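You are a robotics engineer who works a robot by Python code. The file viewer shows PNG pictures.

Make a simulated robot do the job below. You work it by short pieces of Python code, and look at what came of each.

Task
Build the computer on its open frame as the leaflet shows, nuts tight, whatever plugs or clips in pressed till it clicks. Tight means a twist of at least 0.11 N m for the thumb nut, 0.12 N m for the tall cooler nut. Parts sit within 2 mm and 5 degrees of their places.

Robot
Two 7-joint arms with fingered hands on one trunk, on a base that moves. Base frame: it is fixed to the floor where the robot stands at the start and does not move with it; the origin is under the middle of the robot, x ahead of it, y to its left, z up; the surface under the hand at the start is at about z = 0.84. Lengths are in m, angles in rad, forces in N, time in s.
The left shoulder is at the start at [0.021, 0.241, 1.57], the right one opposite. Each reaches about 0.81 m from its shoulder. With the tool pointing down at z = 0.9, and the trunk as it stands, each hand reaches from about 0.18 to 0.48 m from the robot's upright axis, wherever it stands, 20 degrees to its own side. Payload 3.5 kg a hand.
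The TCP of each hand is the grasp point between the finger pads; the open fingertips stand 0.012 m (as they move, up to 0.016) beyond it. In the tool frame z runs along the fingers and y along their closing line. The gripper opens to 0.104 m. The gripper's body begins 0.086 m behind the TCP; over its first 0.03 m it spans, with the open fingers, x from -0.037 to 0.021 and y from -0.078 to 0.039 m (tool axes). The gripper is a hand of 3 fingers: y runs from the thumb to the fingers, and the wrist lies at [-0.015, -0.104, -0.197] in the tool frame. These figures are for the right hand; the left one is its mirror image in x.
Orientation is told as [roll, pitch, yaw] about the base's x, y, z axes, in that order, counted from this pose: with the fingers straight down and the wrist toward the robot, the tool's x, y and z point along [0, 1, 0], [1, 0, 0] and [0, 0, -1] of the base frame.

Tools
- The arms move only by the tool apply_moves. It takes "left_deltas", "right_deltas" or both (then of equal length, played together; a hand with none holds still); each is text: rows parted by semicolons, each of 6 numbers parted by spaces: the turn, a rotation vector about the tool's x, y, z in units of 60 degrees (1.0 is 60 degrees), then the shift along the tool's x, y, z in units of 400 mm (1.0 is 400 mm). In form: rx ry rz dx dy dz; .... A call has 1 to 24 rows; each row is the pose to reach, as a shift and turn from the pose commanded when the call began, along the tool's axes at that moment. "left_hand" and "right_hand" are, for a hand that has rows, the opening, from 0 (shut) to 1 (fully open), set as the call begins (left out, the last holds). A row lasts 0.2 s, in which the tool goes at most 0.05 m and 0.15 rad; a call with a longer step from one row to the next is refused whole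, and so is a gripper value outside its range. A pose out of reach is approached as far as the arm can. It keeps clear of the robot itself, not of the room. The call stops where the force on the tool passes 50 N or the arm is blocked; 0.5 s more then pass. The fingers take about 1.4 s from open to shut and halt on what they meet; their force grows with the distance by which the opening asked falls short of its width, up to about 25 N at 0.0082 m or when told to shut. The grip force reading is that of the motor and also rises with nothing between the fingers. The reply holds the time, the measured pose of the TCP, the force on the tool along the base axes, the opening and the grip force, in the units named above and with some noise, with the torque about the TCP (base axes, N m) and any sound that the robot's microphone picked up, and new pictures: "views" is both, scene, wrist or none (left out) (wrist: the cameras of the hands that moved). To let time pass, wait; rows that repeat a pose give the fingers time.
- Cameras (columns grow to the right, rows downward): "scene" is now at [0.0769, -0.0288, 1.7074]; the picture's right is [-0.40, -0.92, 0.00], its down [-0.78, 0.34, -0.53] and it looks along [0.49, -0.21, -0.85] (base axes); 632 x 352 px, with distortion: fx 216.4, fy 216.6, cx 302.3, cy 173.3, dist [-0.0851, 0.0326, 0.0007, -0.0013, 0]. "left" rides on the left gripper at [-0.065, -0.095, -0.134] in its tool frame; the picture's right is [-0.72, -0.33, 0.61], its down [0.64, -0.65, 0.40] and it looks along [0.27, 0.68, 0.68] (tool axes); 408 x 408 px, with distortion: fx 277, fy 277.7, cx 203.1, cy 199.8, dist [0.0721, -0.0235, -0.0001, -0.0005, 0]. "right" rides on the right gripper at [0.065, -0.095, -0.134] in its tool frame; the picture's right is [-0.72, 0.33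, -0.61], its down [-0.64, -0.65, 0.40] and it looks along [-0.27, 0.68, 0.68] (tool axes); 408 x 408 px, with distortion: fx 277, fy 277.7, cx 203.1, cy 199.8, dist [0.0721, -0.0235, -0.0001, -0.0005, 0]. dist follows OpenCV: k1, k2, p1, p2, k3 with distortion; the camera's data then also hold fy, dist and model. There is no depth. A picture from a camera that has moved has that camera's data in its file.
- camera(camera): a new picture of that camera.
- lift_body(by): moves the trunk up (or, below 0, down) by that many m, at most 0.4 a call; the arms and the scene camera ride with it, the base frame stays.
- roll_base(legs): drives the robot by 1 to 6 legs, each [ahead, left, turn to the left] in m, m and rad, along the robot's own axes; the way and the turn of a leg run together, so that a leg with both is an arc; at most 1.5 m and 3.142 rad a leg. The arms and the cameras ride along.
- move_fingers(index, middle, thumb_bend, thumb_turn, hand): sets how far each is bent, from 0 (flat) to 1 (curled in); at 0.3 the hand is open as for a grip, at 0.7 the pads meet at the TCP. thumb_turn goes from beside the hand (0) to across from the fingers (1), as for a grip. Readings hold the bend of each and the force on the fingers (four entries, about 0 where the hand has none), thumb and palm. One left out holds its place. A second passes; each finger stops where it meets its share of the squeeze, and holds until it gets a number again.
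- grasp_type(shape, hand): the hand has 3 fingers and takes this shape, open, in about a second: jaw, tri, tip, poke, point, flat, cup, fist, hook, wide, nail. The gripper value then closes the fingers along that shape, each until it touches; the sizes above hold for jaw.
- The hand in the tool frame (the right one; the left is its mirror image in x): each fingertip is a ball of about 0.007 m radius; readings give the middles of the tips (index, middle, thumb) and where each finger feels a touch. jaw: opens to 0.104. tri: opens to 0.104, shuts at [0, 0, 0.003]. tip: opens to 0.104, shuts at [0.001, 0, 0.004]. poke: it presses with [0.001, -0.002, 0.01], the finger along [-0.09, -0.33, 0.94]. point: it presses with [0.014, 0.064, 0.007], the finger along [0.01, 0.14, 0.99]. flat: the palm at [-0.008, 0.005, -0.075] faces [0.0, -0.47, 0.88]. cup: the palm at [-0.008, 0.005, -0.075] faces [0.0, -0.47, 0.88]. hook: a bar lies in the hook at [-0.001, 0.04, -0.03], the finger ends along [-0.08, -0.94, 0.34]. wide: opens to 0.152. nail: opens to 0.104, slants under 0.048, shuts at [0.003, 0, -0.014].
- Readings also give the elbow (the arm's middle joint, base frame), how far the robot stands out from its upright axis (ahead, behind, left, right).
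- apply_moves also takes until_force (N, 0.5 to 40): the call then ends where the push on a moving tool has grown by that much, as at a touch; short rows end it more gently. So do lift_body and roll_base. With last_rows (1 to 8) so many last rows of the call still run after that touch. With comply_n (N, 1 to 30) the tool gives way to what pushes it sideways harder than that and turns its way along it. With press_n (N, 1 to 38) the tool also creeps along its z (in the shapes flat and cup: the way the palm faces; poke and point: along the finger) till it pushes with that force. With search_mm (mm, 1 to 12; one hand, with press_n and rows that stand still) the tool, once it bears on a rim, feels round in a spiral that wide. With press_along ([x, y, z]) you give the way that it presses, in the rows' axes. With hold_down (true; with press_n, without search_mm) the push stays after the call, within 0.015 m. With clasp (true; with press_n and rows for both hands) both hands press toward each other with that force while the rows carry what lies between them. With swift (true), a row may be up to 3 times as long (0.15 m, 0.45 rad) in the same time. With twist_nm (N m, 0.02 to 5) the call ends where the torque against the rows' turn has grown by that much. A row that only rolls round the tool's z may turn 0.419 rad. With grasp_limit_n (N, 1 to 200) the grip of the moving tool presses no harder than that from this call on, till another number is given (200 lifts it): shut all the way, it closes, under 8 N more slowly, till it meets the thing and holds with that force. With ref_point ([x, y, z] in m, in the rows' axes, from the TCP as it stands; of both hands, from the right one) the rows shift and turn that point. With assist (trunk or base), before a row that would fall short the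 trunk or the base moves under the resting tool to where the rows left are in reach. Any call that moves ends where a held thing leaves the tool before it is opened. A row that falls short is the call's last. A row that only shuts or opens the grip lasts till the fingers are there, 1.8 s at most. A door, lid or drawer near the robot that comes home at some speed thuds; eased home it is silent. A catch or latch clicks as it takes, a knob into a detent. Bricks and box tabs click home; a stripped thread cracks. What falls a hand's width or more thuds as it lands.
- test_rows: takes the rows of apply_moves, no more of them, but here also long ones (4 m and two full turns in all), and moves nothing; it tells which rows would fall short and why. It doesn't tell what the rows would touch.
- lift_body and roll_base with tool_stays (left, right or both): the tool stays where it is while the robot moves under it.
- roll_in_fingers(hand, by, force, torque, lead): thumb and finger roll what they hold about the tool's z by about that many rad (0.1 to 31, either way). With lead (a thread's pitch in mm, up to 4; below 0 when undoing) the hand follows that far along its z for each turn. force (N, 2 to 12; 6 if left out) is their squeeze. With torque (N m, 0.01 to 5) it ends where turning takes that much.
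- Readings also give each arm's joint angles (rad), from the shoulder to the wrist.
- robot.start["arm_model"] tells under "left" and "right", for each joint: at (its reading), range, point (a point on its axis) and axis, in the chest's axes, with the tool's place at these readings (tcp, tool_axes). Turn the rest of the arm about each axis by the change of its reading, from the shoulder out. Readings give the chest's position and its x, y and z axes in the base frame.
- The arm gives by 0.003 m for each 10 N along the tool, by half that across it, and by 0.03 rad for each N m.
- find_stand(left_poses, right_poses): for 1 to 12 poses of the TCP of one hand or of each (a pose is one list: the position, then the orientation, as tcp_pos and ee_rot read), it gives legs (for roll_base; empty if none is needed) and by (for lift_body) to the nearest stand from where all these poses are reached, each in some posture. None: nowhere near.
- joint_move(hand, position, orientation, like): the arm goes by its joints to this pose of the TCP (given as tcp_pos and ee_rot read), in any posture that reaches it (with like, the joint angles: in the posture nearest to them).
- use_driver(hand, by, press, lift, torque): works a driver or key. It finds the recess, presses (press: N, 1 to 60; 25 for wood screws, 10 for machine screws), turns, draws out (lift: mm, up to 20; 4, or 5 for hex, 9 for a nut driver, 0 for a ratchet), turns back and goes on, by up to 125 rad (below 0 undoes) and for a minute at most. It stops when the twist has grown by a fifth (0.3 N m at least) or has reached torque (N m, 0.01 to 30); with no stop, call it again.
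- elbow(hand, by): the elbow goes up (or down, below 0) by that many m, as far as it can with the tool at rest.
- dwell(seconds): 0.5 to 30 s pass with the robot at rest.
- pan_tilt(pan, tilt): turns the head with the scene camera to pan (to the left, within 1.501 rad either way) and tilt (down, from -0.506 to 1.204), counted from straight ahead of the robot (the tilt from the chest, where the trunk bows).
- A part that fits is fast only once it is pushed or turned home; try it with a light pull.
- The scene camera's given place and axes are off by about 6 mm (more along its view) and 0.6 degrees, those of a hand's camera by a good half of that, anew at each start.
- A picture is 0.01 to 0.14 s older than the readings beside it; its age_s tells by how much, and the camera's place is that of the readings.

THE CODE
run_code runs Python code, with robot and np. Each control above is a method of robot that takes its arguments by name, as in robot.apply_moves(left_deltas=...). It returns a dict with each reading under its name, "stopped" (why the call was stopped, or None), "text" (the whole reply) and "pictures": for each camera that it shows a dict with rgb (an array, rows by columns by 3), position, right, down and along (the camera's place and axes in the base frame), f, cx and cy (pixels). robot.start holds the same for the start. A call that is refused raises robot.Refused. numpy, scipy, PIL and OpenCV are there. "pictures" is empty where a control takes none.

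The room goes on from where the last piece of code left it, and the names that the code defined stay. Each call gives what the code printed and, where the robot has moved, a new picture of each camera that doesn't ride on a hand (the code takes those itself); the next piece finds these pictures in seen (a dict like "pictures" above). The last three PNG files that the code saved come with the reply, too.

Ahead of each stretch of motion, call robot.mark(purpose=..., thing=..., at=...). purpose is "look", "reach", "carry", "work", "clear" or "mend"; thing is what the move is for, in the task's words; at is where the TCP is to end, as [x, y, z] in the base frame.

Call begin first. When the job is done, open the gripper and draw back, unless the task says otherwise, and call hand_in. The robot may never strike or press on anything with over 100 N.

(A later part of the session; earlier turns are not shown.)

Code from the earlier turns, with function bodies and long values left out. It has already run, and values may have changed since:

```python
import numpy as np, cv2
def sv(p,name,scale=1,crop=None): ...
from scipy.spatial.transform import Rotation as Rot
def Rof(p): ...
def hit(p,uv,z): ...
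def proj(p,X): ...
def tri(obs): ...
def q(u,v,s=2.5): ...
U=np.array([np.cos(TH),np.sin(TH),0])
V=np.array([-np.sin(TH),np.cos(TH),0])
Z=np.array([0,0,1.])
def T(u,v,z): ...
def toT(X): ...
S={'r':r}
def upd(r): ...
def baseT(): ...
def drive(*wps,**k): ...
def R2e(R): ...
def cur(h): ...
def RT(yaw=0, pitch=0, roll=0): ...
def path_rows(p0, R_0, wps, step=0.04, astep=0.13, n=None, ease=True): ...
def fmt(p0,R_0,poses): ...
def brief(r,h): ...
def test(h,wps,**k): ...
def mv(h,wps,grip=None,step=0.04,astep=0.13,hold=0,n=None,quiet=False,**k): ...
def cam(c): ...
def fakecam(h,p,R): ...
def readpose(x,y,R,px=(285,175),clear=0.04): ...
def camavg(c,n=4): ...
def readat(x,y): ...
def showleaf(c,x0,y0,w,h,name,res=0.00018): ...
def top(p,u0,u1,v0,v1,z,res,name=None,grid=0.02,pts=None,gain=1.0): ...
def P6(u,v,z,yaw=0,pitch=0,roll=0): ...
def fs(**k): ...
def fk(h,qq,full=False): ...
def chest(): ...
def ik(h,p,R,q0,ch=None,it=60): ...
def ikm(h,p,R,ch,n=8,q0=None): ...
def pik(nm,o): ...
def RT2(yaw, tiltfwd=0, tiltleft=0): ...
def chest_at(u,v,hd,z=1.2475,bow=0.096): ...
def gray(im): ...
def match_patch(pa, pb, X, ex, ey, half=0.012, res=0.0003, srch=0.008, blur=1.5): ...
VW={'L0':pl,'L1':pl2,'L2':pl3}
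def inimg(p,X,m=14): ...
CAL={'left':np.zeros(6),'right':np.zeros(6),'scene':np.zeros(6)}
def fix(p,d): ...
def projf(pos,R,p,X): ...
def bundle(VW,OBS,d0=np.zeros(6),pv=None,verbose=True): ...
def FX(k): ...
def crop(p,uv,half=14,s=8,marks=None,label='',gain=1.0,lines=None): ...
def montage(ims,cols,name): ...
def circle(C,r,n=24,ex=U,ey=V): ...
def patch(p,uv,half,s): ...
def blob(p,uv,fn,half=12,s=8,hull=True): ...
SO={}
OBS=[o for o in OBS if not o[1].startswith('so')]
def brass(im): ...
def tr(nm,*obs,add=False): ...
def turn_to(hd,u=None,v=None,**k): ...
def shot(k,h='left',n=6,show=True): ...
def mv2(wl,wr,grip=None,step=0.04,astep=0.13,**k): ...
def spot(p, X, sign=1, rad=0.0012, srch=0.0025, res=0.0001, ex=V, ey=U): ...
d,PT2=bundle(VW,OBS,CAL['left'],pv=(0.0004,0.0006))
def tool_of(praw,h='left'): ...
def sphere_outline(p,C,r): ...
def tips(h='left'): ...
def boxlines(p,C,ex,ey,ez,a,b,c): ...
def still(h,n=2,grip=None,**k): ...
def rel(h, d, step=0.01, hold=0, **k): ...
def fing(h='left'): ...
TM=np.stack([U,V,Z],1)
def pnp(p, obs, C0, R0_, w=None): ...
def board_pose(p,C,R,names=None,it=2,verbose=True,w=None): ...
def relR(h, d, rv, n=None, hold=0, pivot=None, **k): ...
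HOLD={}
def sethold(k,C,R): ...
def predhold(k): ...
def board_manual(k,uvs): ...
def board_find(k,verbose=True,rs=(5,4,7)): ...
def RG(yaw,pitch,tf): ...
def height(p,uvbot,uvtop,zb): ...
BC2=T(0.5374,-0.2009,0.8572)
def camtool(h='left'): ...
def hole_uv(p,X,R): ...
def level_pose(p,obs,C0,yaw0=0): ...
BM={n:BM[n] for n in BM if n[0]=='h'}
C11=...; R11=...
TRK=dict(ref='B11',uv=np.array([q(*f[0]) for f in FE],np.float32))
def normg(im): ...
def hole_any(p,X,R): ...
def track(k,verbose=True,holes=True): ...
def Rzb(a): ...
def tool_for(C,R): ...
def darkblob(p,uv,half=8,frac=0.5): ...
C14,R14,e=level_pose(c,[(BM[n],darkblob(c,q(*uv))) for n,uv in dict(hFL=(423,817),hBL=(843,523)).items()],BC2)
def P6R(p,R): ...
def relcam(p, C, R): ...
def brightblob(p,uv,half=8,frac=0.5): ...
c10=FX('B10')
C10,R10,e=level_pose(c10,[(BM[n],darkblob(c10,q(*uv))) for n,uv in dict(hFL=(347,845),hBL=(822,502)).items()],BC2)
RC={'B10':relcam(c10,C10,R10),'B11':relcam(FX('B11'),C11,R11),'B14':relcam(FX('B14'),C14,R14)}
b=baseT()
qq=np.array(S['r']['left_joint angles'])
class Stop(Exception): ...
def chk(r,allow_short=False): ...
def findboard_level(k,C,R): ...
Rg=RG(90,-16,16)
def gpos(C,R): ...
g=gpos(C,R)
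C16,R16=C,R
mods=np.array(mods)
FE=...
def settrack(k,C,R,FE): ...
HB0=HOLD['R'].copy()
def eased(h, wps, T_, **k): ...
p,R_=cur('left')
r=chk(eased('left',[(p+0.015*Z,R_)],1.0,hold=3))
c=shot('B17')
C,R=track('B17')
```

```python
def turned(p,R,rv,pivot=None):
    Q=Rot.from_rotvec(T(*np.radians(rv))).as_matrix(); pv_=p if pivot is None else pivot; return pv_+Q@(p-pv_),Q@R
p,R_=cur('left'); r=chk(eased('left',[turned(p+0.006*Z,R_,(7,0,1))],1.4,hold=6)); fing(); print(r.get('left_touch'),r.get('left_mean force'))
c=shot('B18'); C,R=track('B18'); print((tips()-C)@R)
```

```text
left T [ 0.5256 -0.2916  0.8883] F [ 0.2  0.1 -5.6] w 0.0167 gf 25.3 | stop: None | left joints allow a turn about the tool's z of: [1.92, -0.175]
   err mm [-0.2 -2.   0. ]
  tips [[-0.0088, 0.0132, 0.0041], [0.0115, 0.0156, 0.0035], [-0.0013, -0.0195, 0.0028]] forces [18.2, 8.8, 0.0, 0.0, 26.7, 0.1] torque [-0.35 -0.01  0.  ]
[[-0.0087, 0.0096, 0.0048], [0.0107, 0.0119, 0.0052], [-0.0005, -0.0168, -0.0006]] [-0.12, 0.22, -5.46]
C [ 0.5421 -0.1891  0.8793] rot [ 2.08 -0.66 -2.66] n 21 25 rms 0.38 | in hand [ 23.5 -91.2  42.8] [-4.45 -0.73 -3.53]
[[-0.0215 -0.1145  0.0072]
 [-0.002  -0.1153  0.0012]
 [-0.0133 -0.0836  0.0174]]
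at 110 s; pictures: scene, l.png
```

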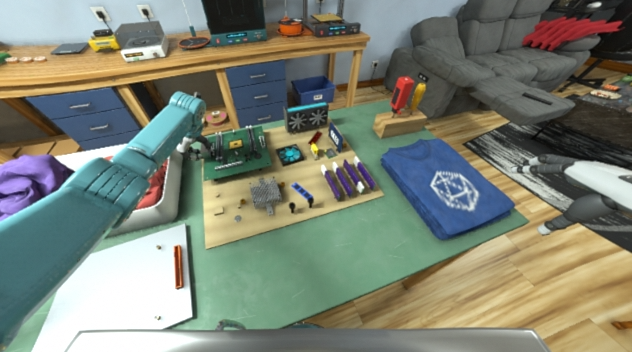

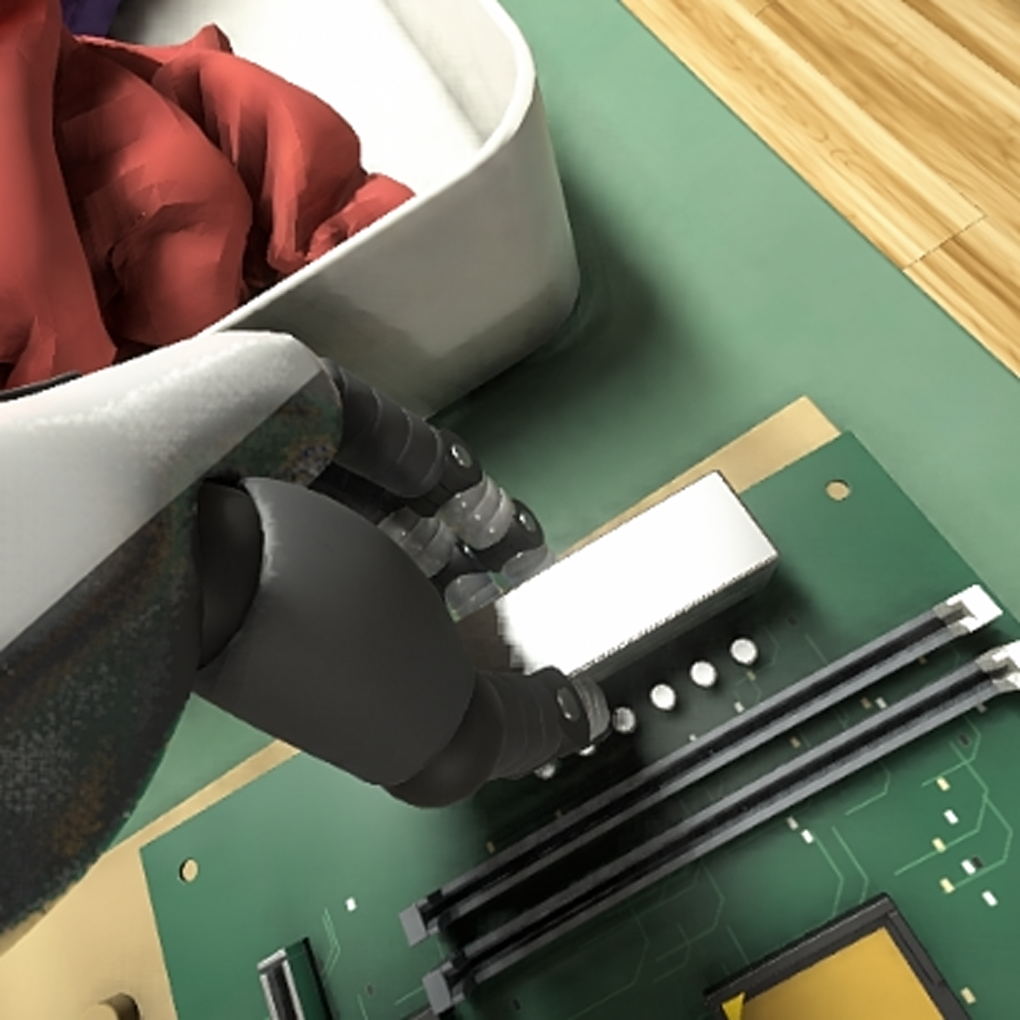

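```python
w=tool_for(T(0.55,-0.197,0.935),Rot.from_rotvec(np.radians(1)*U).as_matrix()@Rzb(0))
test('left',[w],step=0.01)
robot.mark(purpose='carry',thing='mainboard',at=list(w[0]))
r=chk(eased('left',[w],1.8,hold=1)); fing(); print(r['left_joint angles'])
c=shot('B19',show=False); C,R=track('B19'); print((tips()-C)@R)
```

```text
test left 7 every row is in reach
left fingertips at the last pose, as now bent (base frame): [[0.396, -0.469, 0.943], [0.413, -0.476, 0.937], [0.413, -0.442, 0.954]]
left T [ 0.5389 -0.2976  0.9491] F [-0.3 -0.3 -4.9] w 0.0159 gf 25.3 | stop: None | left joints allow a turn about the tool's z of: [2.094, -0.349]
   err mm [0.8 1.4 1.8]
  tips [[0.0002, 0.0162, 0.0042], [0.0122, 0.0137, 0.0038], [-0.0037, -0.0188, 0.0037]] forces [20.9, 6.6, 0.1, 0.0, 25.2, 0.1] torque [-0.36 -0.1  -0.02]
[1.143, 0.417, -0.707, 0.995, 0.433, -1.709, 2.244]
C [ 0.5479 -0.1926  0.9229] rot [10.87 10.96  3.  ] n 1 1 rms 0.00 | in hand [ 24.6 -88.4  56.6] [ 5.38 10.02 -0.93]
[[-0.0215 -0.1128  0.0356]
 [-0.0094 -0.1104  0.0352]
 [-0.0246 -0.0784  0.0429]]
at 112 s; pictures: scene
```

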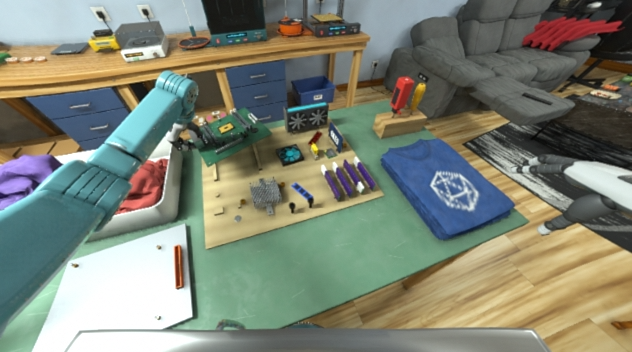

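```python
sv(VW['B19'],'l.png',2.5); print(r.get('left_touch'))
```

```text
[[-0.0009, 0.0124, 0.0055], [0.0097, 0.0091, 0.005], [-0.0022, -0.0163, 0.0001]]
at 112 s; pictures: l.png
```

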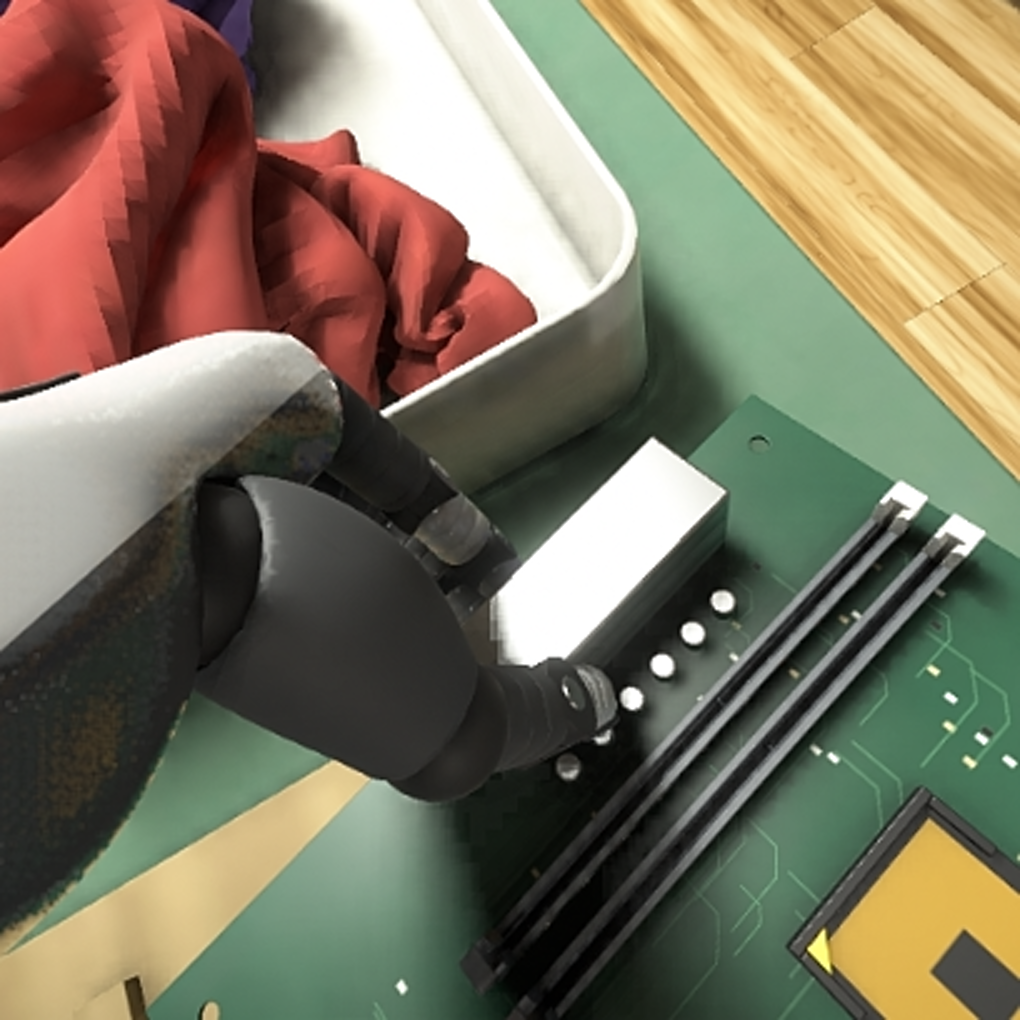

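```python
def manual(k,idx,uvs,holes=None):
    p=FX(k); C0,R0_=tool_of(VW[k])[0]+tool_of(VW[k])[1]@HC18,tool_of(VW[k])[1]@HR18
    obs=[(TRK['m'][i],q(*uv)) for i,uv in zip(idx,uvs)]+[(BM[n],q(*uv)) for n,uv in (holes or {}).items()]
    C,R,e=pnp(p,obs,C0,R0_); sethold(k,C,R); print('manual',toT(C),np.degrees(Rot.from_matrix(TM.T@R).as_rotvec()).round(2),e); return C,R
sethold('B16',C16,R16); track('B17'); track('B18'); HC18,HR18=HOLD['c'].copy(),HOLD['R'].copy()
C,R=manual('B19',[0,1,2,3,4,5,9,10,11,12,13,18,19],[(402,987),(833,758),(934,670),(951,698),(950,727),(970,762),(722,601),(692,633),(662,665),(631,698),(727,492),(921,790),(821,955)],dict(hBL=(759,443),hFL=(209,1013)))
print((tips()-C)@R); print(np.degrees(Rot.from_matrix(HB0.T@HOLD['R']).as_rotvec()))
ps9=camavg('scene',6); sv(ps9,'s.png',7,(170,95,310,215))
```

```text
C [ 0.5429 -0.1904  0.8616] rot [-4.01 -0.36 -1.78] n 20 24 rms 0.34 | in hand [ 21.5 -92.1  42.4] [-3.46 -0.2  -1.74]
C [ 0.5421 -0.1891  0.8793] rot [ 2.08 -0.66 -2.66] n 21 25 rms 0.38 | in hand [ 23.5 -91.2  42.8] [-4.45 -0.73 -3.53]
manual [ 0.5246 -0.1951  0.9447] [ 6.15 -3.64 16.56] 0.40322802679259506
[[-0.0207 -0.1149  0.0075]
 [-0.0088 -0.1154  0.0045]
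 [-0.0133 -0.0821  0.018 ]]
[ 0.1673 -3.7062 13.2939]
at 112 s; pictures: s.png
```

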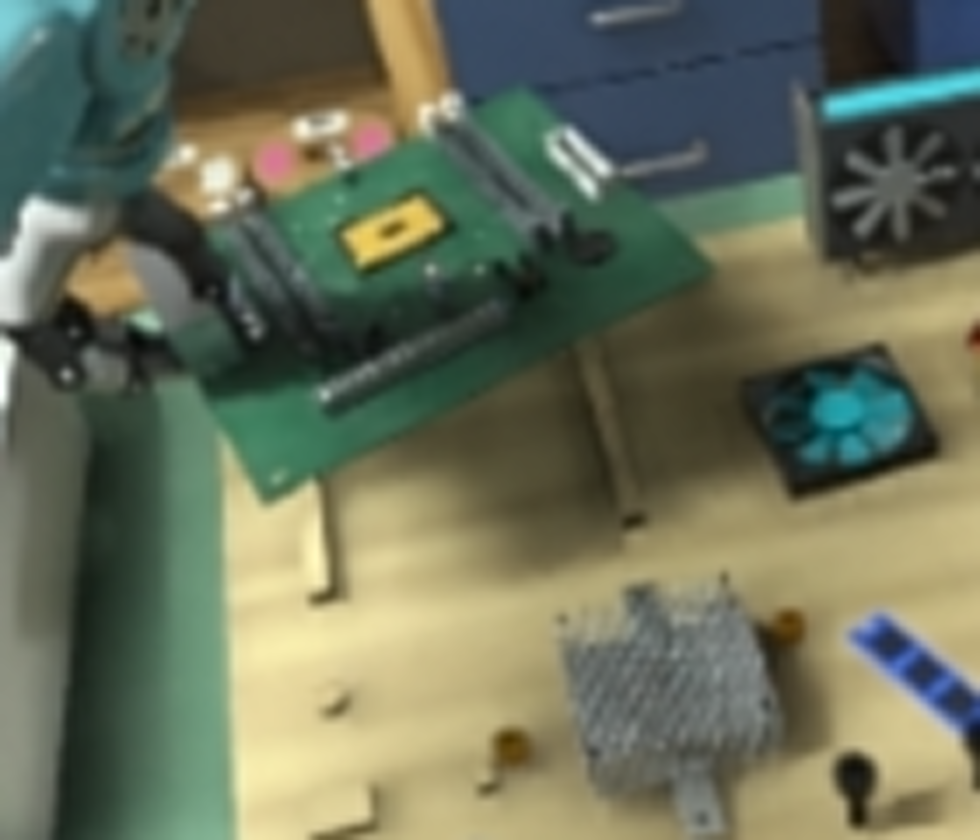

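```python
b=baseT()
robot.mark(purpose='carry',thing='mainboard',at=list(cur('left')[0]+0.355*U))
r=drive((b[0]+0.355,b[1],b[2])); brief(r,'left'); fing(); print(r.get('left_touch'))
c=shot('B20')
```

```text
legs [[-0.336, -0.115, 0.0]] stopped None baseT [ 1.6059 -0.1821  2.808 ]
left T [ 0.8853 -0.296   0.9467] F [-0.6  0.5 -4.7] w 0.0159 gf 24.7 | stop: None | 
  tips [[-0.0009, 0.0139, 0.004], [0.0124, 0.0162, 0.0037], [0.0031, -0.02, 0.0029]] forces [18.6, 9.7, 0.1, 0.0, 27.1, 0.0] torque [-0.37  0.07 -0.01]
[[-0.0013, 0.0112, 0.0059], [0.0122, 0.0118, 0.0056], [0.0031, -0.0148, -0.0011]]
at 115 s; pictures: scene, l.png
```

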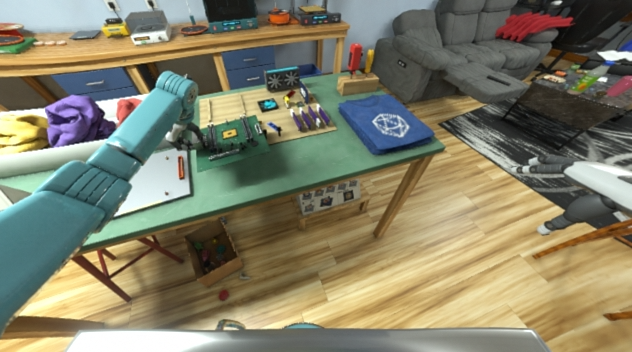

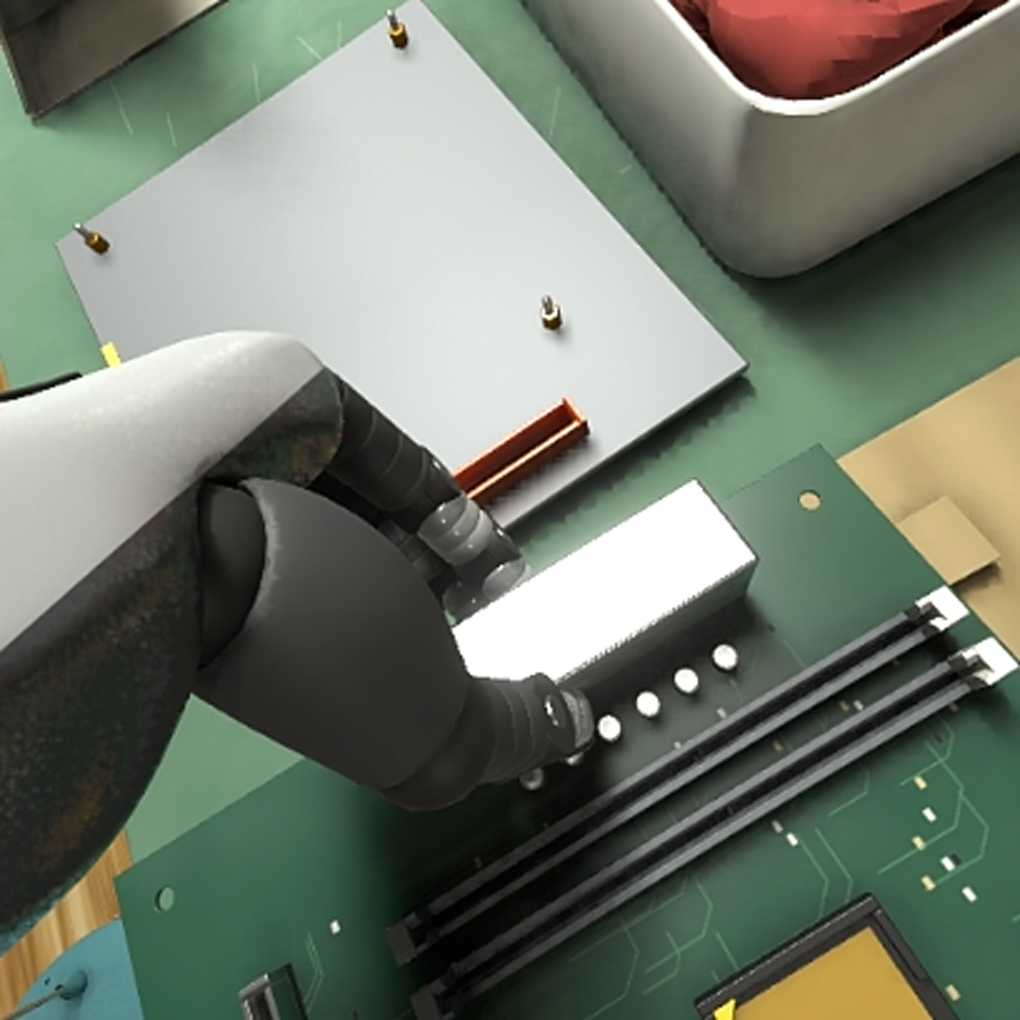

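```python
C,R=manual('B20',[0,1,2,3,4,5,9,10,11,12,13,18],[(335,927),(792,839),(919,782),(929,815),(918,843),(928,882),(724,657),(686,680),(648,704),(610,728),(758,560),(869,895)],dict(hBL=(810,500),hFL=(165,898)))
C,R=track('B20'); print((tips()-C)@R)
c=FX('B20')
ims=[]
for n in ('BL','FL','BR'):
    X=PT2['so'+n]; uv,a=blob(c,proj(c,X),brass,9); OBS.append(('B20','so'+n,uv)); print(n,toT(hit(c,uv,X[2])-X))
tr('cFR',('A2',q(768,345,2)),('F1',q(648,266)))
tr('cBR',('A2',q(516,627,2)),('B20',q(747,366)))
tr('cFL',('L1',q(728,371,2)),('B20',q(56,244)))
tr('cBL',('L1',q(551,245,2)),('L0',q(617,118,2)))
d,PT2=bundle(VW,OBS,CAL['left'],pv=(0.001,0.0015),verbose=False); print(d*1e3)
for n in SO: print(n,toT(PT2['so'+n]))
def studlines(p,X,z0=0.8505,z1=0.8585,z2=0.870):
    X=X*[1,1,0]; return [proj(p,circle(X+z*Z,r)) for z,r in ((z0,0.0042),(z1,0.0042),(z2-0.002,0.002),(z2,0.0003))]
for k,n in (('B20','BL'),('B20','FL'),('B20','BR'),('F1','BL'),('F1','FL'),('F1','FR')):
    p=FX(k); X=PT2['so'+n]; ims.append(crop(p,proj(p,X+0.004*Z),14,12,lines=studlines(p,X),label=k+n))
montage(ims,3,'a.png')
```

```text
manual [ 0.8997 -0.1942  0.9373] [ 2.23 -2.48  1.73] 0.31233737642968795
C [ 0.8997 -0.1941  0.9381] rot [ 2.94 -2.52  1.75] n 19 23 rms 0.27 | in hand [ 24.9 -92.4  41.1] [-2.99 -3.48 -1.52]
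[[-0.0201 -0.1128  0.0069]
 [-0.0076 -0.1145  0.0021]
 [-0.0136 -0.0808  0.0171]]
BL [ 0.     -0.0036  0.    ]
FL [ 0.0009 -0.002   0.    ]
BR [0.0008 0.0016 0.    ]
cFR [ 1.0071 -0.3526  0.8496] [[0.2, -0.4], [-0.2, 0.4]]
cBR [ 0.7647 -0.3688  0.8483] [[0.3, -0.2], [0.5, -0.3]]
cFL [ 1.0255 -0.6409  0.8504] [[-0.3, -0.1], [-0.1, 0.3]]
cBL [ 0.7953 -0.6588  0.8562] [[0.0, 0.0], [-0.0, -0.0]]
[-0.8752 -0.3932  1.1429  0.6368  0.7154  2.3127]
BL [ 0.8056 -0.6302  0.8566]
FL [ 1.0006 -0.618   0.8562]
BR [ 0.821  -0.4319  0.8554]
FR [ 0.9886 -0.4214  0.8552]
at 115 s; pictures: a.png
```

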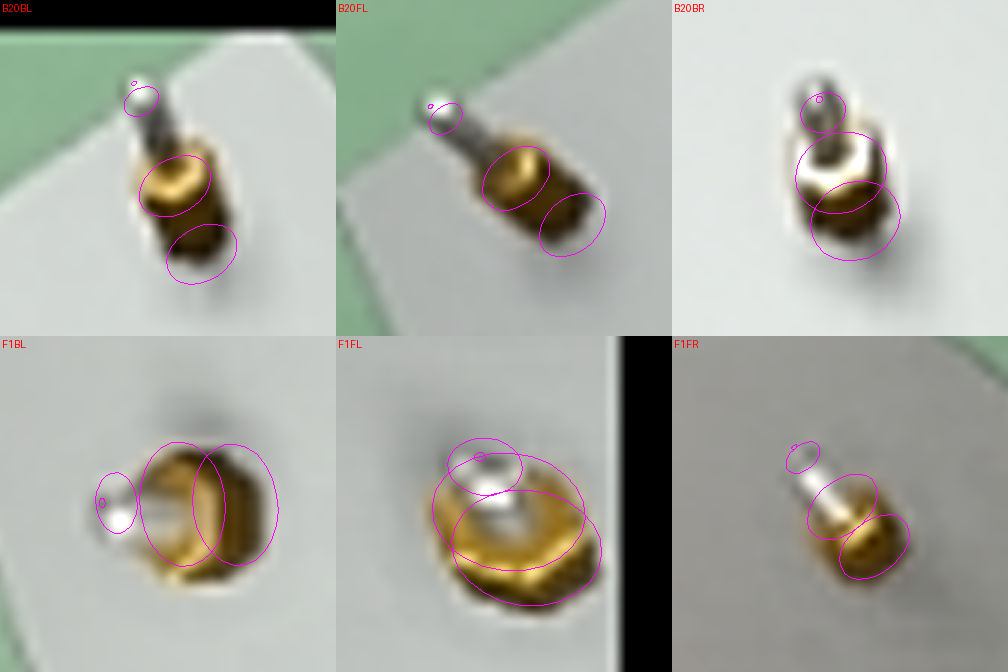

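```python
FC=T(0.897,-0.5255,0.860); FY=np.radians(3.5)
b=baseT()
robot.mark(purpose='carry',thing='mainboard',at=list(cur('left')[0]-0.33*V))
r=drive((b[0]-0.01,b[1]-0.325,b[2])); brief(r,'left'); fing()
c=shot('B21')
def track2(k,verbose=True):
    # coarse search over the board's swing, then the fine track
    p=FX(k); p_,R_=tool_of(VW[k]); C0,R0_=p_+R_@HC18,R_@HR18
    a=normg(VW[TRK['ref']]['rgb']); bb=normg(VW[k]['rgb']); maps=[]
    for uv in TRK['uv']:
        x,y=np.round(uv).astype(int); ap=cv2.copyMakeBorder(a,6,6,6,6,cv2.BORDER_REPLICATE); t=ap[y:y+13,x:x+13]
        m=cv2.matchTemplate(cv2.copyMakeBorder(bb,6,6,6,6,cv2.BORDER_REPLICATE),t,cv2.TM_CCOEFF_NORMED); maps.append(cv2.dilate(np.clip(m,0,1)**2,np.ones((7,7))))
    maps=np.array(maps); X=C0+TRK['m']@R0_.T-p_
    G=np.array(np.meshgrid(np.arange(-8,9,2.),np.arange(-8,9,1.5),np.arange(-12,22,1.))).reshape(3,-1).T
    Q=Rot.from_rotvec(np.radians(G)@R0_.T).as_matrix(); best=(-1,)
    for dx in (-0.003,0,0.003):
      for dy in (-0.003,0,0.003):
        sh=R0_@[dx,dy,0]; uv=projf(p['position'],Rof(p),p,p_+sh+np.einsum('nij,mj->nmi',Q,X)); ins=((uv>0)&(uv<407)).all(2); uv=np.clip(np.round(uv).astype(int),0,407)
        s=(maps[np.arange(len(X))[None],uv[...,1],uv[...,0]]*ins).sum(1); i=s.argmax()
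        if s[i]>best[0]: best=(s[i],p_+sh+Q[i]@(C0-p_),Q[i]@R0_)
    sethold(k,best[1],best[2]); track(k,False); return track(k,verbose)
track2('B19'); track2('B20'); C,R=track2('B21')
```

```text
legs [[-0.097, 0.31, 0.0]] stopped None baseT [ 1.5924 -0.5039  2.812 ]
left T [ 0.8744 -0.6193  0.9482] F [-0.7  0.1 -4.7] w 0.0159 gf 24.5 | stop: None | 
  tips [[-0.0009, 0.0139, 0.004], [0.0124, 0.0162, 0.0037], [0.0031, -0.02, 0.0029]] forces [18.6, 8.8, 0.0, 0.0, 26.6, 0.0] torque [-0.38  0.    0.01]
C [ 0.5247 -0.1948  0.9413] rot [ 4.05 -2.43 16.56] n 12 14 rms 0.33 | in hand [ -2.9 -92.5  46.3] [-1.9  -2.44 13.22]
C [ 0.8997 -0.1941  0.9381] rot [ 2.94 -2.52  1.75] n 19 23 rms 0.27 | in hand [ 24.9 -92.4  41.1] [-2.99 -3.48 -1.52]
C [ 0.889  -0.516   0.9372] rot [ 2.32 -1.82  1.56] n 16 18 rms 0.28 | in hand [ 25.1 -92.2  41.4] [-3.71 -2.79 -1.44]
at 117 s; pictures: scene, l.png
```

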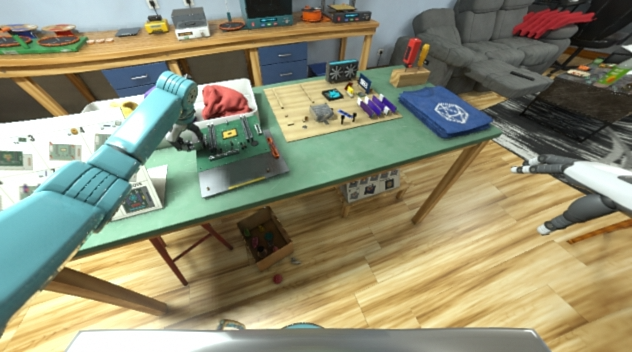

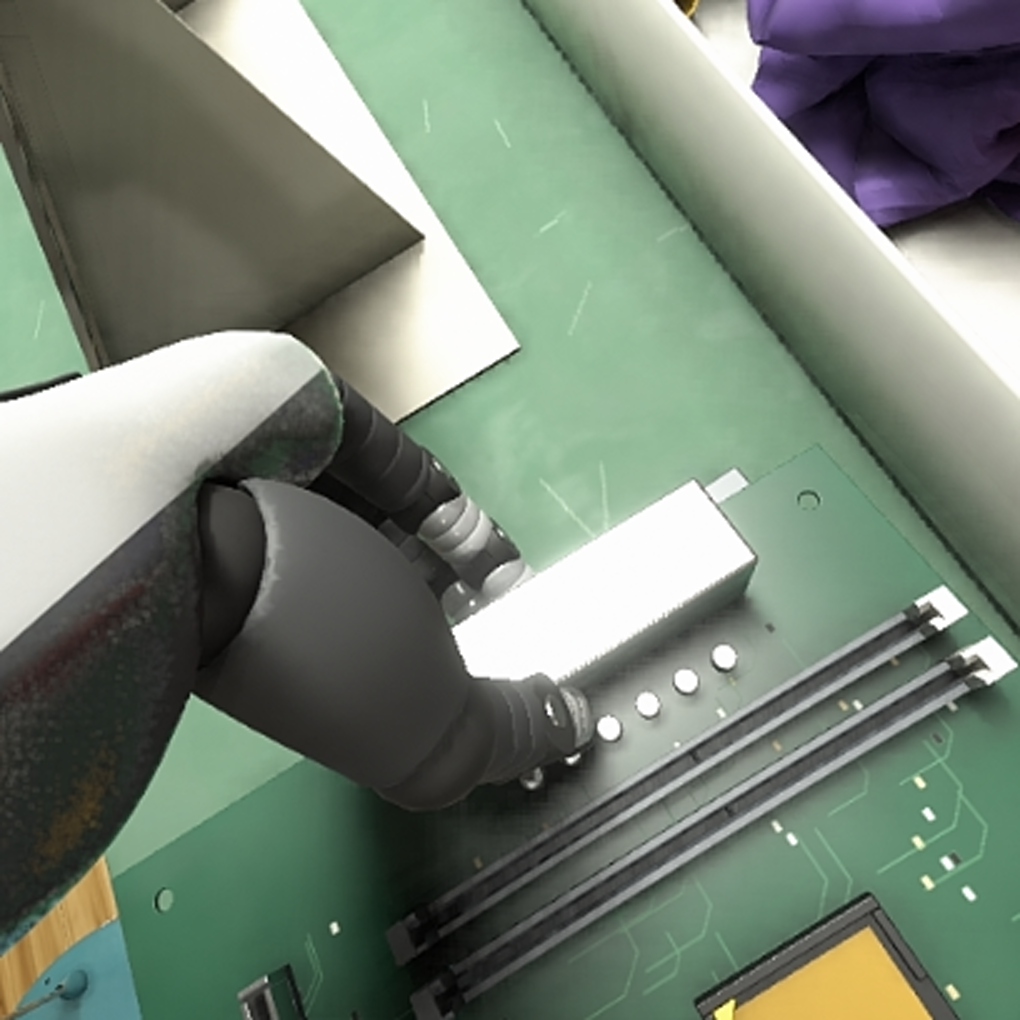

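```python
def avghold(ks):
    cs=[];Rs=[]
    for k in ks: track2(k,False); cs.append(HOLD['c']);Rs.append(HOLD['R'])
    HOLD['c']=np.mean(cs,0); HOLD['R']=Rot.from_matrix(Rs).mean().as_matrix()
avghold(['B20','B21'])
w=tool_for(FC*[1,1,0]+0.878*Z,Rzb(FY)); test('left',[w,tool_for(FC,Rzb(FY))],step=0.01)
robot.mark(purpose='carry',thing='mainboard',at=list(w[0]))
r=chk(eased('left',[w],1.8,hold=1)); fing()
c=shot('B22'); C,R=track2('B22')
def framelines(p,C=None,R=None):
    C=FC if C is None else C; R=Rzb(FY) if R is None else R
    cs=np.array([[-.122,-.122,-.01],[.122,-.122,-.01],[.122,.166,-.01],[-.122,.166,-.01],[-.122,-.122,-.01]]); L=np.concatenate([np.linspace(cs[i],cs[i+1],30) for i in range(4)])
    X=C+L@R.T; return [[uv for uv,x in zip(proj(p,X),X) if inimg(p,x,-60)]]
crop(c,(204,204),204,2.5,lines=framelines(c),marks=[proj(c,FC+Rzb(FY)@BM[n]+0.009*Z) for n in ('hBL','hFL')]).save('l.png')
```

```text
test left 8 every row is in reach
left fingertips at the last pose, as now bent (base frame): [[0.621, -0.898, 0.868], [0.632, -0.902, 0.863], [0.636, -0.869, 0.878]]
left T [ 0.887  -0.627   0.8947] F [ 1.3 -0.5 -5.4] w 0.0161 gf 25.2 | stop: None | left joints allow a turn about the tool's z of: [3.316, -0.524]
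   err mm [0.4 1.  1.2]
  tips [[-0.0009, 0.0139, 0.004], [0.0124, 0.0162, 0.0037], [0.0022, -0.0203, 0.0028]] forces [19.5, 7.6, 0.1, 0.1, 26.5, 0.0] torque [-0.38  0.02  0.01]
C [ 0.8947 -0.5243  0.8784] rot [ 0.43 -1.19  4.69] n 17 21 rms 0.37 | in hand [ 22.3 -92.9  41. ] [-2.73 -4.19  0.02]
at 119 s; pictures: scene, l.png
```

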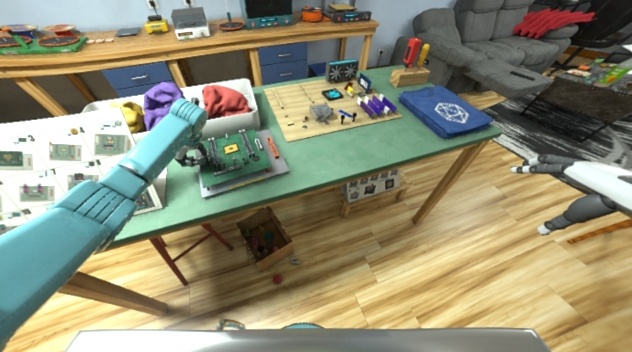

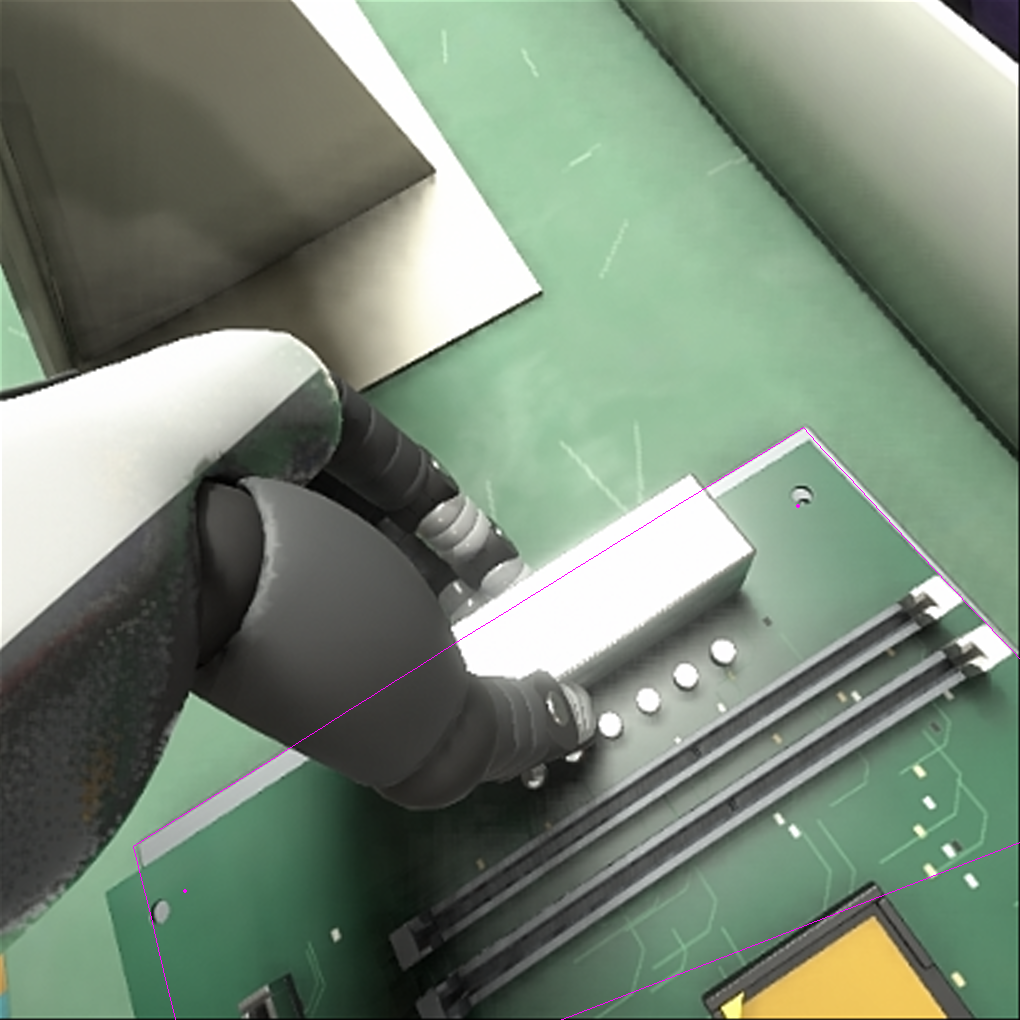

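```python
def corner_refine(p,uv0,d1,d2,L=10,skip=2.5):
    # intersection of two edges leaving uv0 in the image directions d1,d2
    g=cv2.GaussianBlur(p['rgb'].astype(np.float32),(0,0),0.6); lines=[]
    for dd in (d1,d2):
        dd=np.array(dd,float);dd/=np.linalg.norm(dd); nn=np.array([-dd[1],dd[0]]); P=[]
        for s in np.arange(skip,L,1.):
            t=np.arange(-2.5,2.51,0.1); xy=(np.array(uv0)+s*dd+t[:,None]*nn).astype(np.float32)
            v=cv2.remap(g,xy[None,:,0],xy[None,:,1],cv2.INTER_CUBIC)[0]; gr=np.linalg.norm(np.gradient(v,axis=0),axis=1)**2; gr=np.clip(gr-0.3*gr.max(),0,None)
            P.append(np.array(uv0)+s*dd+(gr@t)/gr.sum()*nn)
        P=np.array(P); lines.append((P.mean(0),dd))
    (a,da),(b,db)=lines; s=np.linalg.solve(np.c_[da,-db],b-a); return a+s[0]*da
FM=dict(cBL=np.array([-.122,-.122,-.01]),cFL=np.array([.122,-.122,-.01]))
def frame_fix(k):
    p=FX(k); R=Rzb(FY); obs=[]
    for n,(e1,e2) in dict(cBL=([.02,0,0],[0,.02,0]),cFL=([-.02,0,0],[0,.02,0])).items():
        X=FC+R@FM[n]; uv=proj(p,X); d1,d2=proj(p,X+R@e1)-uv,proj(p,X+R@e2)-uv
        uv=corner_refine(p,uv,d1,d2,L=7,skip=2); uv=corner_refine(p,uv,d1,d2,L=7,skip=2); obs.append((FM[n],uv))
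    C,R,e=level_pose(p,obs,FC,FY); print('frame',toT(C),'yaw %.2f'%np.degrees(Rot.from_matrix(TM.T@R).as_rotvec()[2])); return C,R
def holeerr(C,R,Cf,Rf): print('holes-studs mm',{n:(toT((C+R@BM[n])-(Cf+Rf@BM[n]))*1e3).round(1).tolist() for n in ('hBL','hFL','hFR','hBR')})
def goto_rel(k,C,R,Ct,Rt,T_=0.8,**kw):
    # shift the commanded pose so that the held thing goes from (C,R) to (Ct,Rt)
    p,R_=cur('left'); Q=Rt@R.T; return eased('left',[(Ct+Q@(p-C),Q@R_)],T_,**kw)
Cf,Rf=frame_fix('B22'); holeerr(C,R,Cf,Rf)
r=chk(goto_rel('B22',C,R,Cf+0.0135*Z,Rf,hold=1)); fing()
c=shot('B23'); C,R=track2('B23'); Cf,Rf=frame_fix('B23'); holeerr(C,R,Cf,Rf)
montage([crop(c,proj(c,C+R@BM[n]),14,14,marks=[proj(c,Cf+Rf@BM[n]+0.009*Z),proj(c,C+R@BM[n])]) for n in ('hBL','hFL')],2,'a.png')
```

```text
frame [ 0.896  -0.5257  0.8593] yaw 3.52
holes-studs mm {'hBL': [0.8, -0.4, 16.5], 'hFL': [0.5, 3.5, 20.6], 'hFR': [-3.5, 3.2, 21.9], 'hBR': [-3.2, -0.2, 18.3]}
left T [ 0.8872 -0.6296  0.8889] F [ 0.4 -0.4 -4.9] w 0.0161 gf 24.8 | stop: None | left joints allow a turn about the tool's z of: [3.316, -0.698]
   err mm [ 0.7 -1.5 -1.1]
  tips [[-0.0009, 0.0139, 0.004], [0.0124, 0.0162, 0.0037], [0.0035, -0.02, 0.003]] forces [18.7, 8.6, 0.0, 0.0, 26.3, 0.1] torque [-0.35  0.02 -0.01]
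C [ 0.8989 -0.5268  0.8728] rot [ 0.25 -0.12  2.38] n 18 22 rms 0.50 | in hand [ 24.9 -92.7  40.6] [-2.51 -4.3  -1.47]
frame [ 0.897  -0.5247  0.862 ] yaw 3.96
holes-studs mm {'hBL': [-0.9, 0.4, 10.1], 'hFL': [-0.6, -5.0, 10.6], 'hFR': [4.8, -4.7, 11.4], 'hBR': [4.5, -0.1, 11.0]}
at 120 s; pictures: scene, l.png, a.png
```

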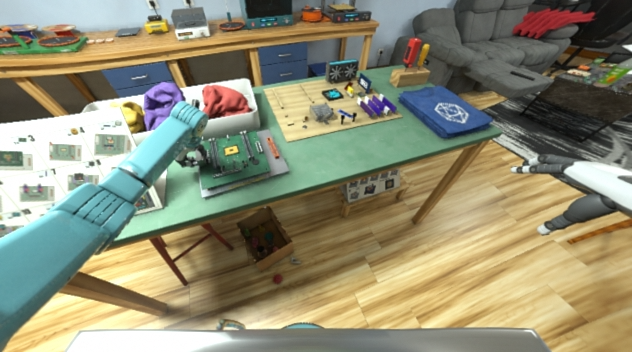

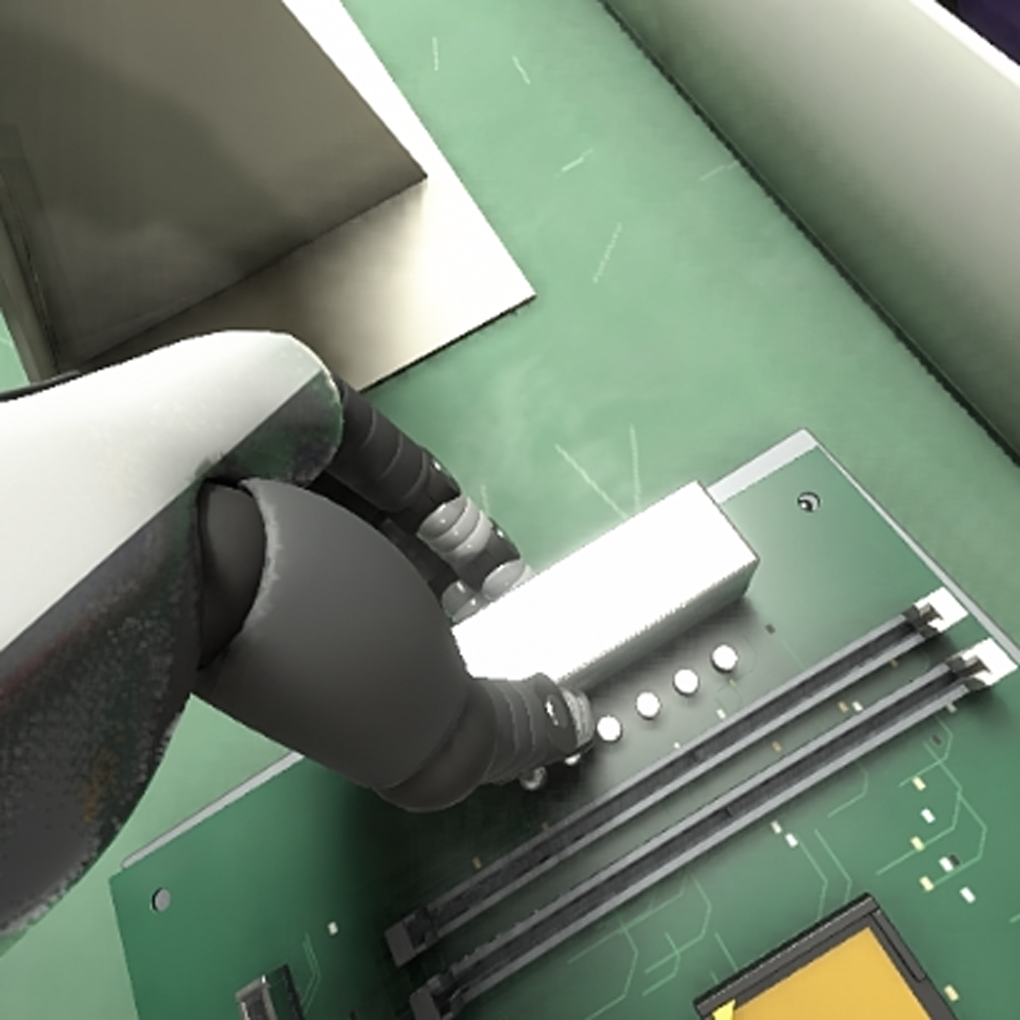

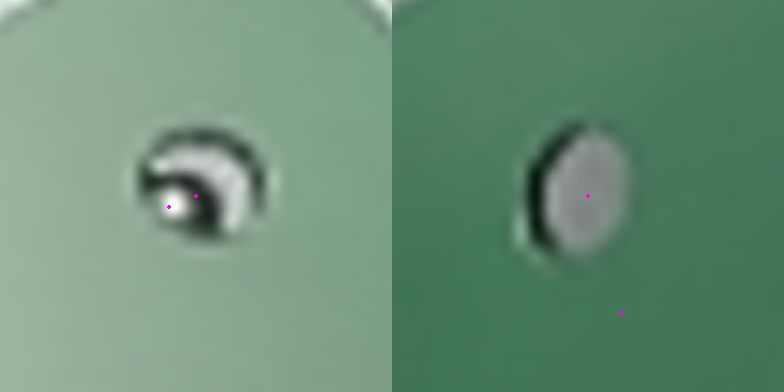

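```python
def look_board(k,show=False):
    c=shot(k,show=show); C,R=track2(k); Cf,Rf=frame_fix(k); holeerr(C,R,Cf,Rf)
    montage([crop(c,proj(c,C+R@BM[n]),14,14,marks=[proj(c,Cf+Rf@BM[n]+0.009*Z),proj(c,C+R@BM[n])]) for n in ('hBL','hFL')],2,'a.png'); return c,C,R,Cf,Rf
r=chk(relR('left',(0.0008,-0.0002,0),(0,0,1.4),n=3,hold=1,pivot=C+R@BM['hBL'])); fing()
c,C,R,Cf,Rf=look_board('B24')
```

```text
left T [ 0.8858 -0.6261  0.8892] F [ 0.5  0.1 -5.7] w 0.0161 gf 24.9 | stop: None | left joints allow a turn about the tool's z of: [3.316, -0.524]
  tips [[-0.0009, 0.0139, 0.004], [0.0124, 0.0162, 0.0037], [0.0035, -0.02, 0.003]] forces [18.8, 8.3, 0.0, 0.0, 26.1, 0.1] torque [-0.35  0.03  0.04]
C [ 0.8974 -0.5244  0.8735] rot [ 0.34 -0.14  3.39] n 18 22 rms 0.46 | in hand [ 24.9 -92.8  40.5] [-2.42 -4.44 -1.41]
frame [ 0.8965 -0.5268  0.8597] yaw 3.54
holes-studs mm {'hBL': [0.6, 2.6, 12.9], 'hFL': [0.7, 2.1, 13.5], 'hFR': [1.2, 2.1, 14.6], 'hBR': [1.1, 2.6, 14.2]}
at 121 s; pictures: scene, a.png
```

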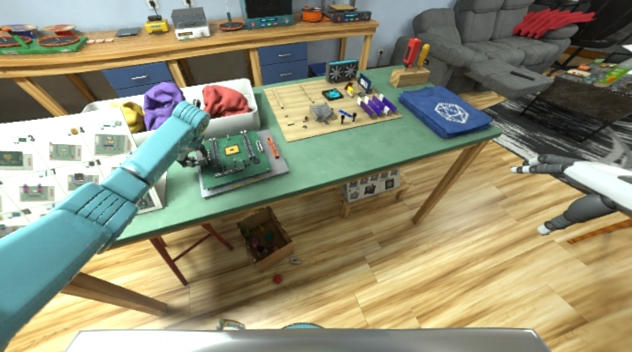

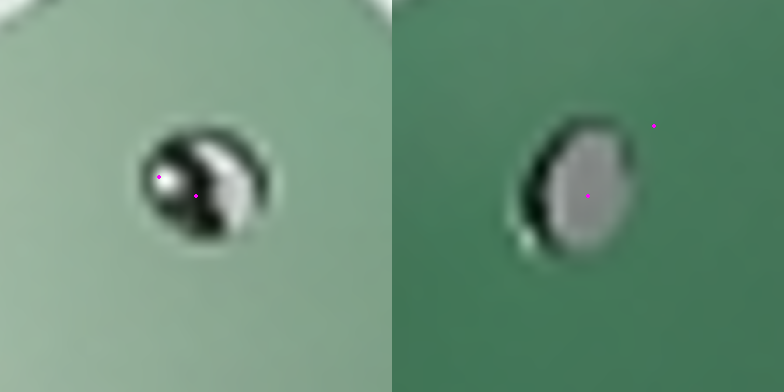

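```python
r=chk(rel('left',(-0.0007,-0.002,-0.0015),step=0.002,hold=1)); fing()
c,C,R,Cf,Rf=look_board('B25')
```

```text
left T [ 0.886  -0.6276  0.8874] F [-0.3 -0.4 -4.8] w 0.0161 gf 24.7 | stop: None | left joints allow a turn about the tool's z of: [3.316, -0.524]
  tips [[-0.0009, 0.0139, 0.004], [0.0124, 0.0162, 0.0037], [0.0035, -0.02, 0.003]] forces [18.3, 8.1, 0.1, 0.1, 25.5, 0.0] torque [-0.31 -0.    0.02]
C [ 0.8981 -0.526   0.8709] rot [-1.2   0.67  3.17] n 19 21 rms 0.37 | in hand [ 25.2 -92.5  40.5] [-3.97 -3.52 -1.64]
frame [ 0.8977 -0.5265  0.8597] yaw 3.52
holes-studs mm {'hBL': [-0.2, 1.1, 14.4], 'hFL': [-0.1, -0.1, 12.0], 'hFR': [1.0, -0.1, 8.0], 'hBR': [1.0, 1.0, 10.0]}
at 122 s; pictures: scene, a.png
```

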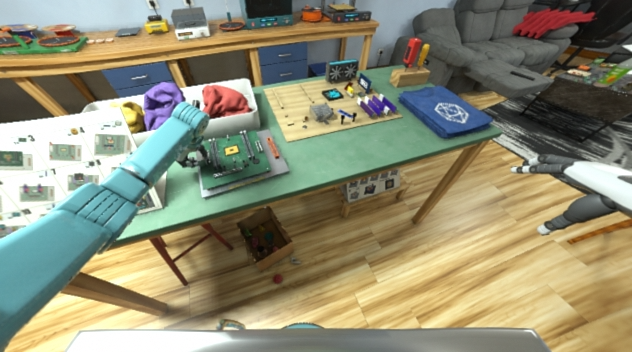

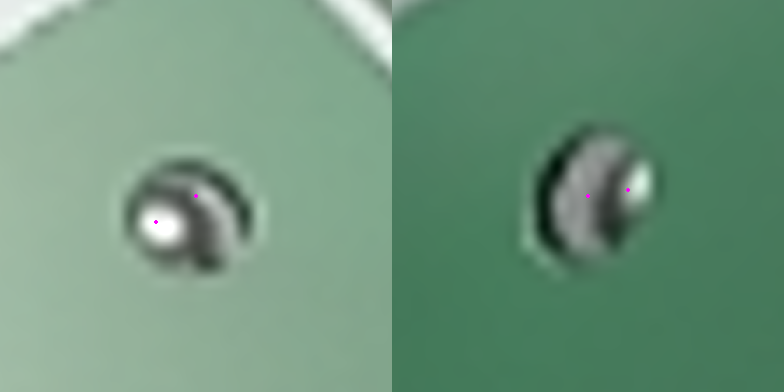

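```python
r=rel('left',(0,-0.0003,-0.014),step=0.002,hold=2,until_force=8); fing(); print(r.get('left_mean force'))
c,C,R,Cf,Rf=look_board('B26',True)
```

```text
left T [ 0.8869 -0.6307  0.8765] F [-0.1 -0.6  2.3] w 0.0164 gf 25.0 | stop: None | left joints allow a turn about the tool's z of: [3.142, -0.524]
  tips [[-0.0009, 0.0139, 0.004], [0.0131, 0.0154, 0.0029], [0.0035, -0.02, 0.003]] forces [18.8, 7.9, 0.1, 0.1, 26.0, 0.1] torque [-0.3   0.   -0.03]
[-0.42, -0.02, 2.8]
C [ 0.896  -0.5254  0.8617] rot [-0.37  0.35  3.98] n 19 19 rms 0.36 | in hand [ 23.6 -93.4  39.8] [-3.32 -4.02 -0.9 ]
frame [ 0.895  -0.5245  0.86  ] yaw 4.17
holes-studs mm {'hBL': [0.6, -0.6, 2.8], 'hFL': [0.7, -1.2, 1.6], 'hFR': [1.3, -1.2, 0.4], 'hBR': [1.3, -0.7, 1.4]}
at 124 s; pictures: scene, l.png, a.png
```

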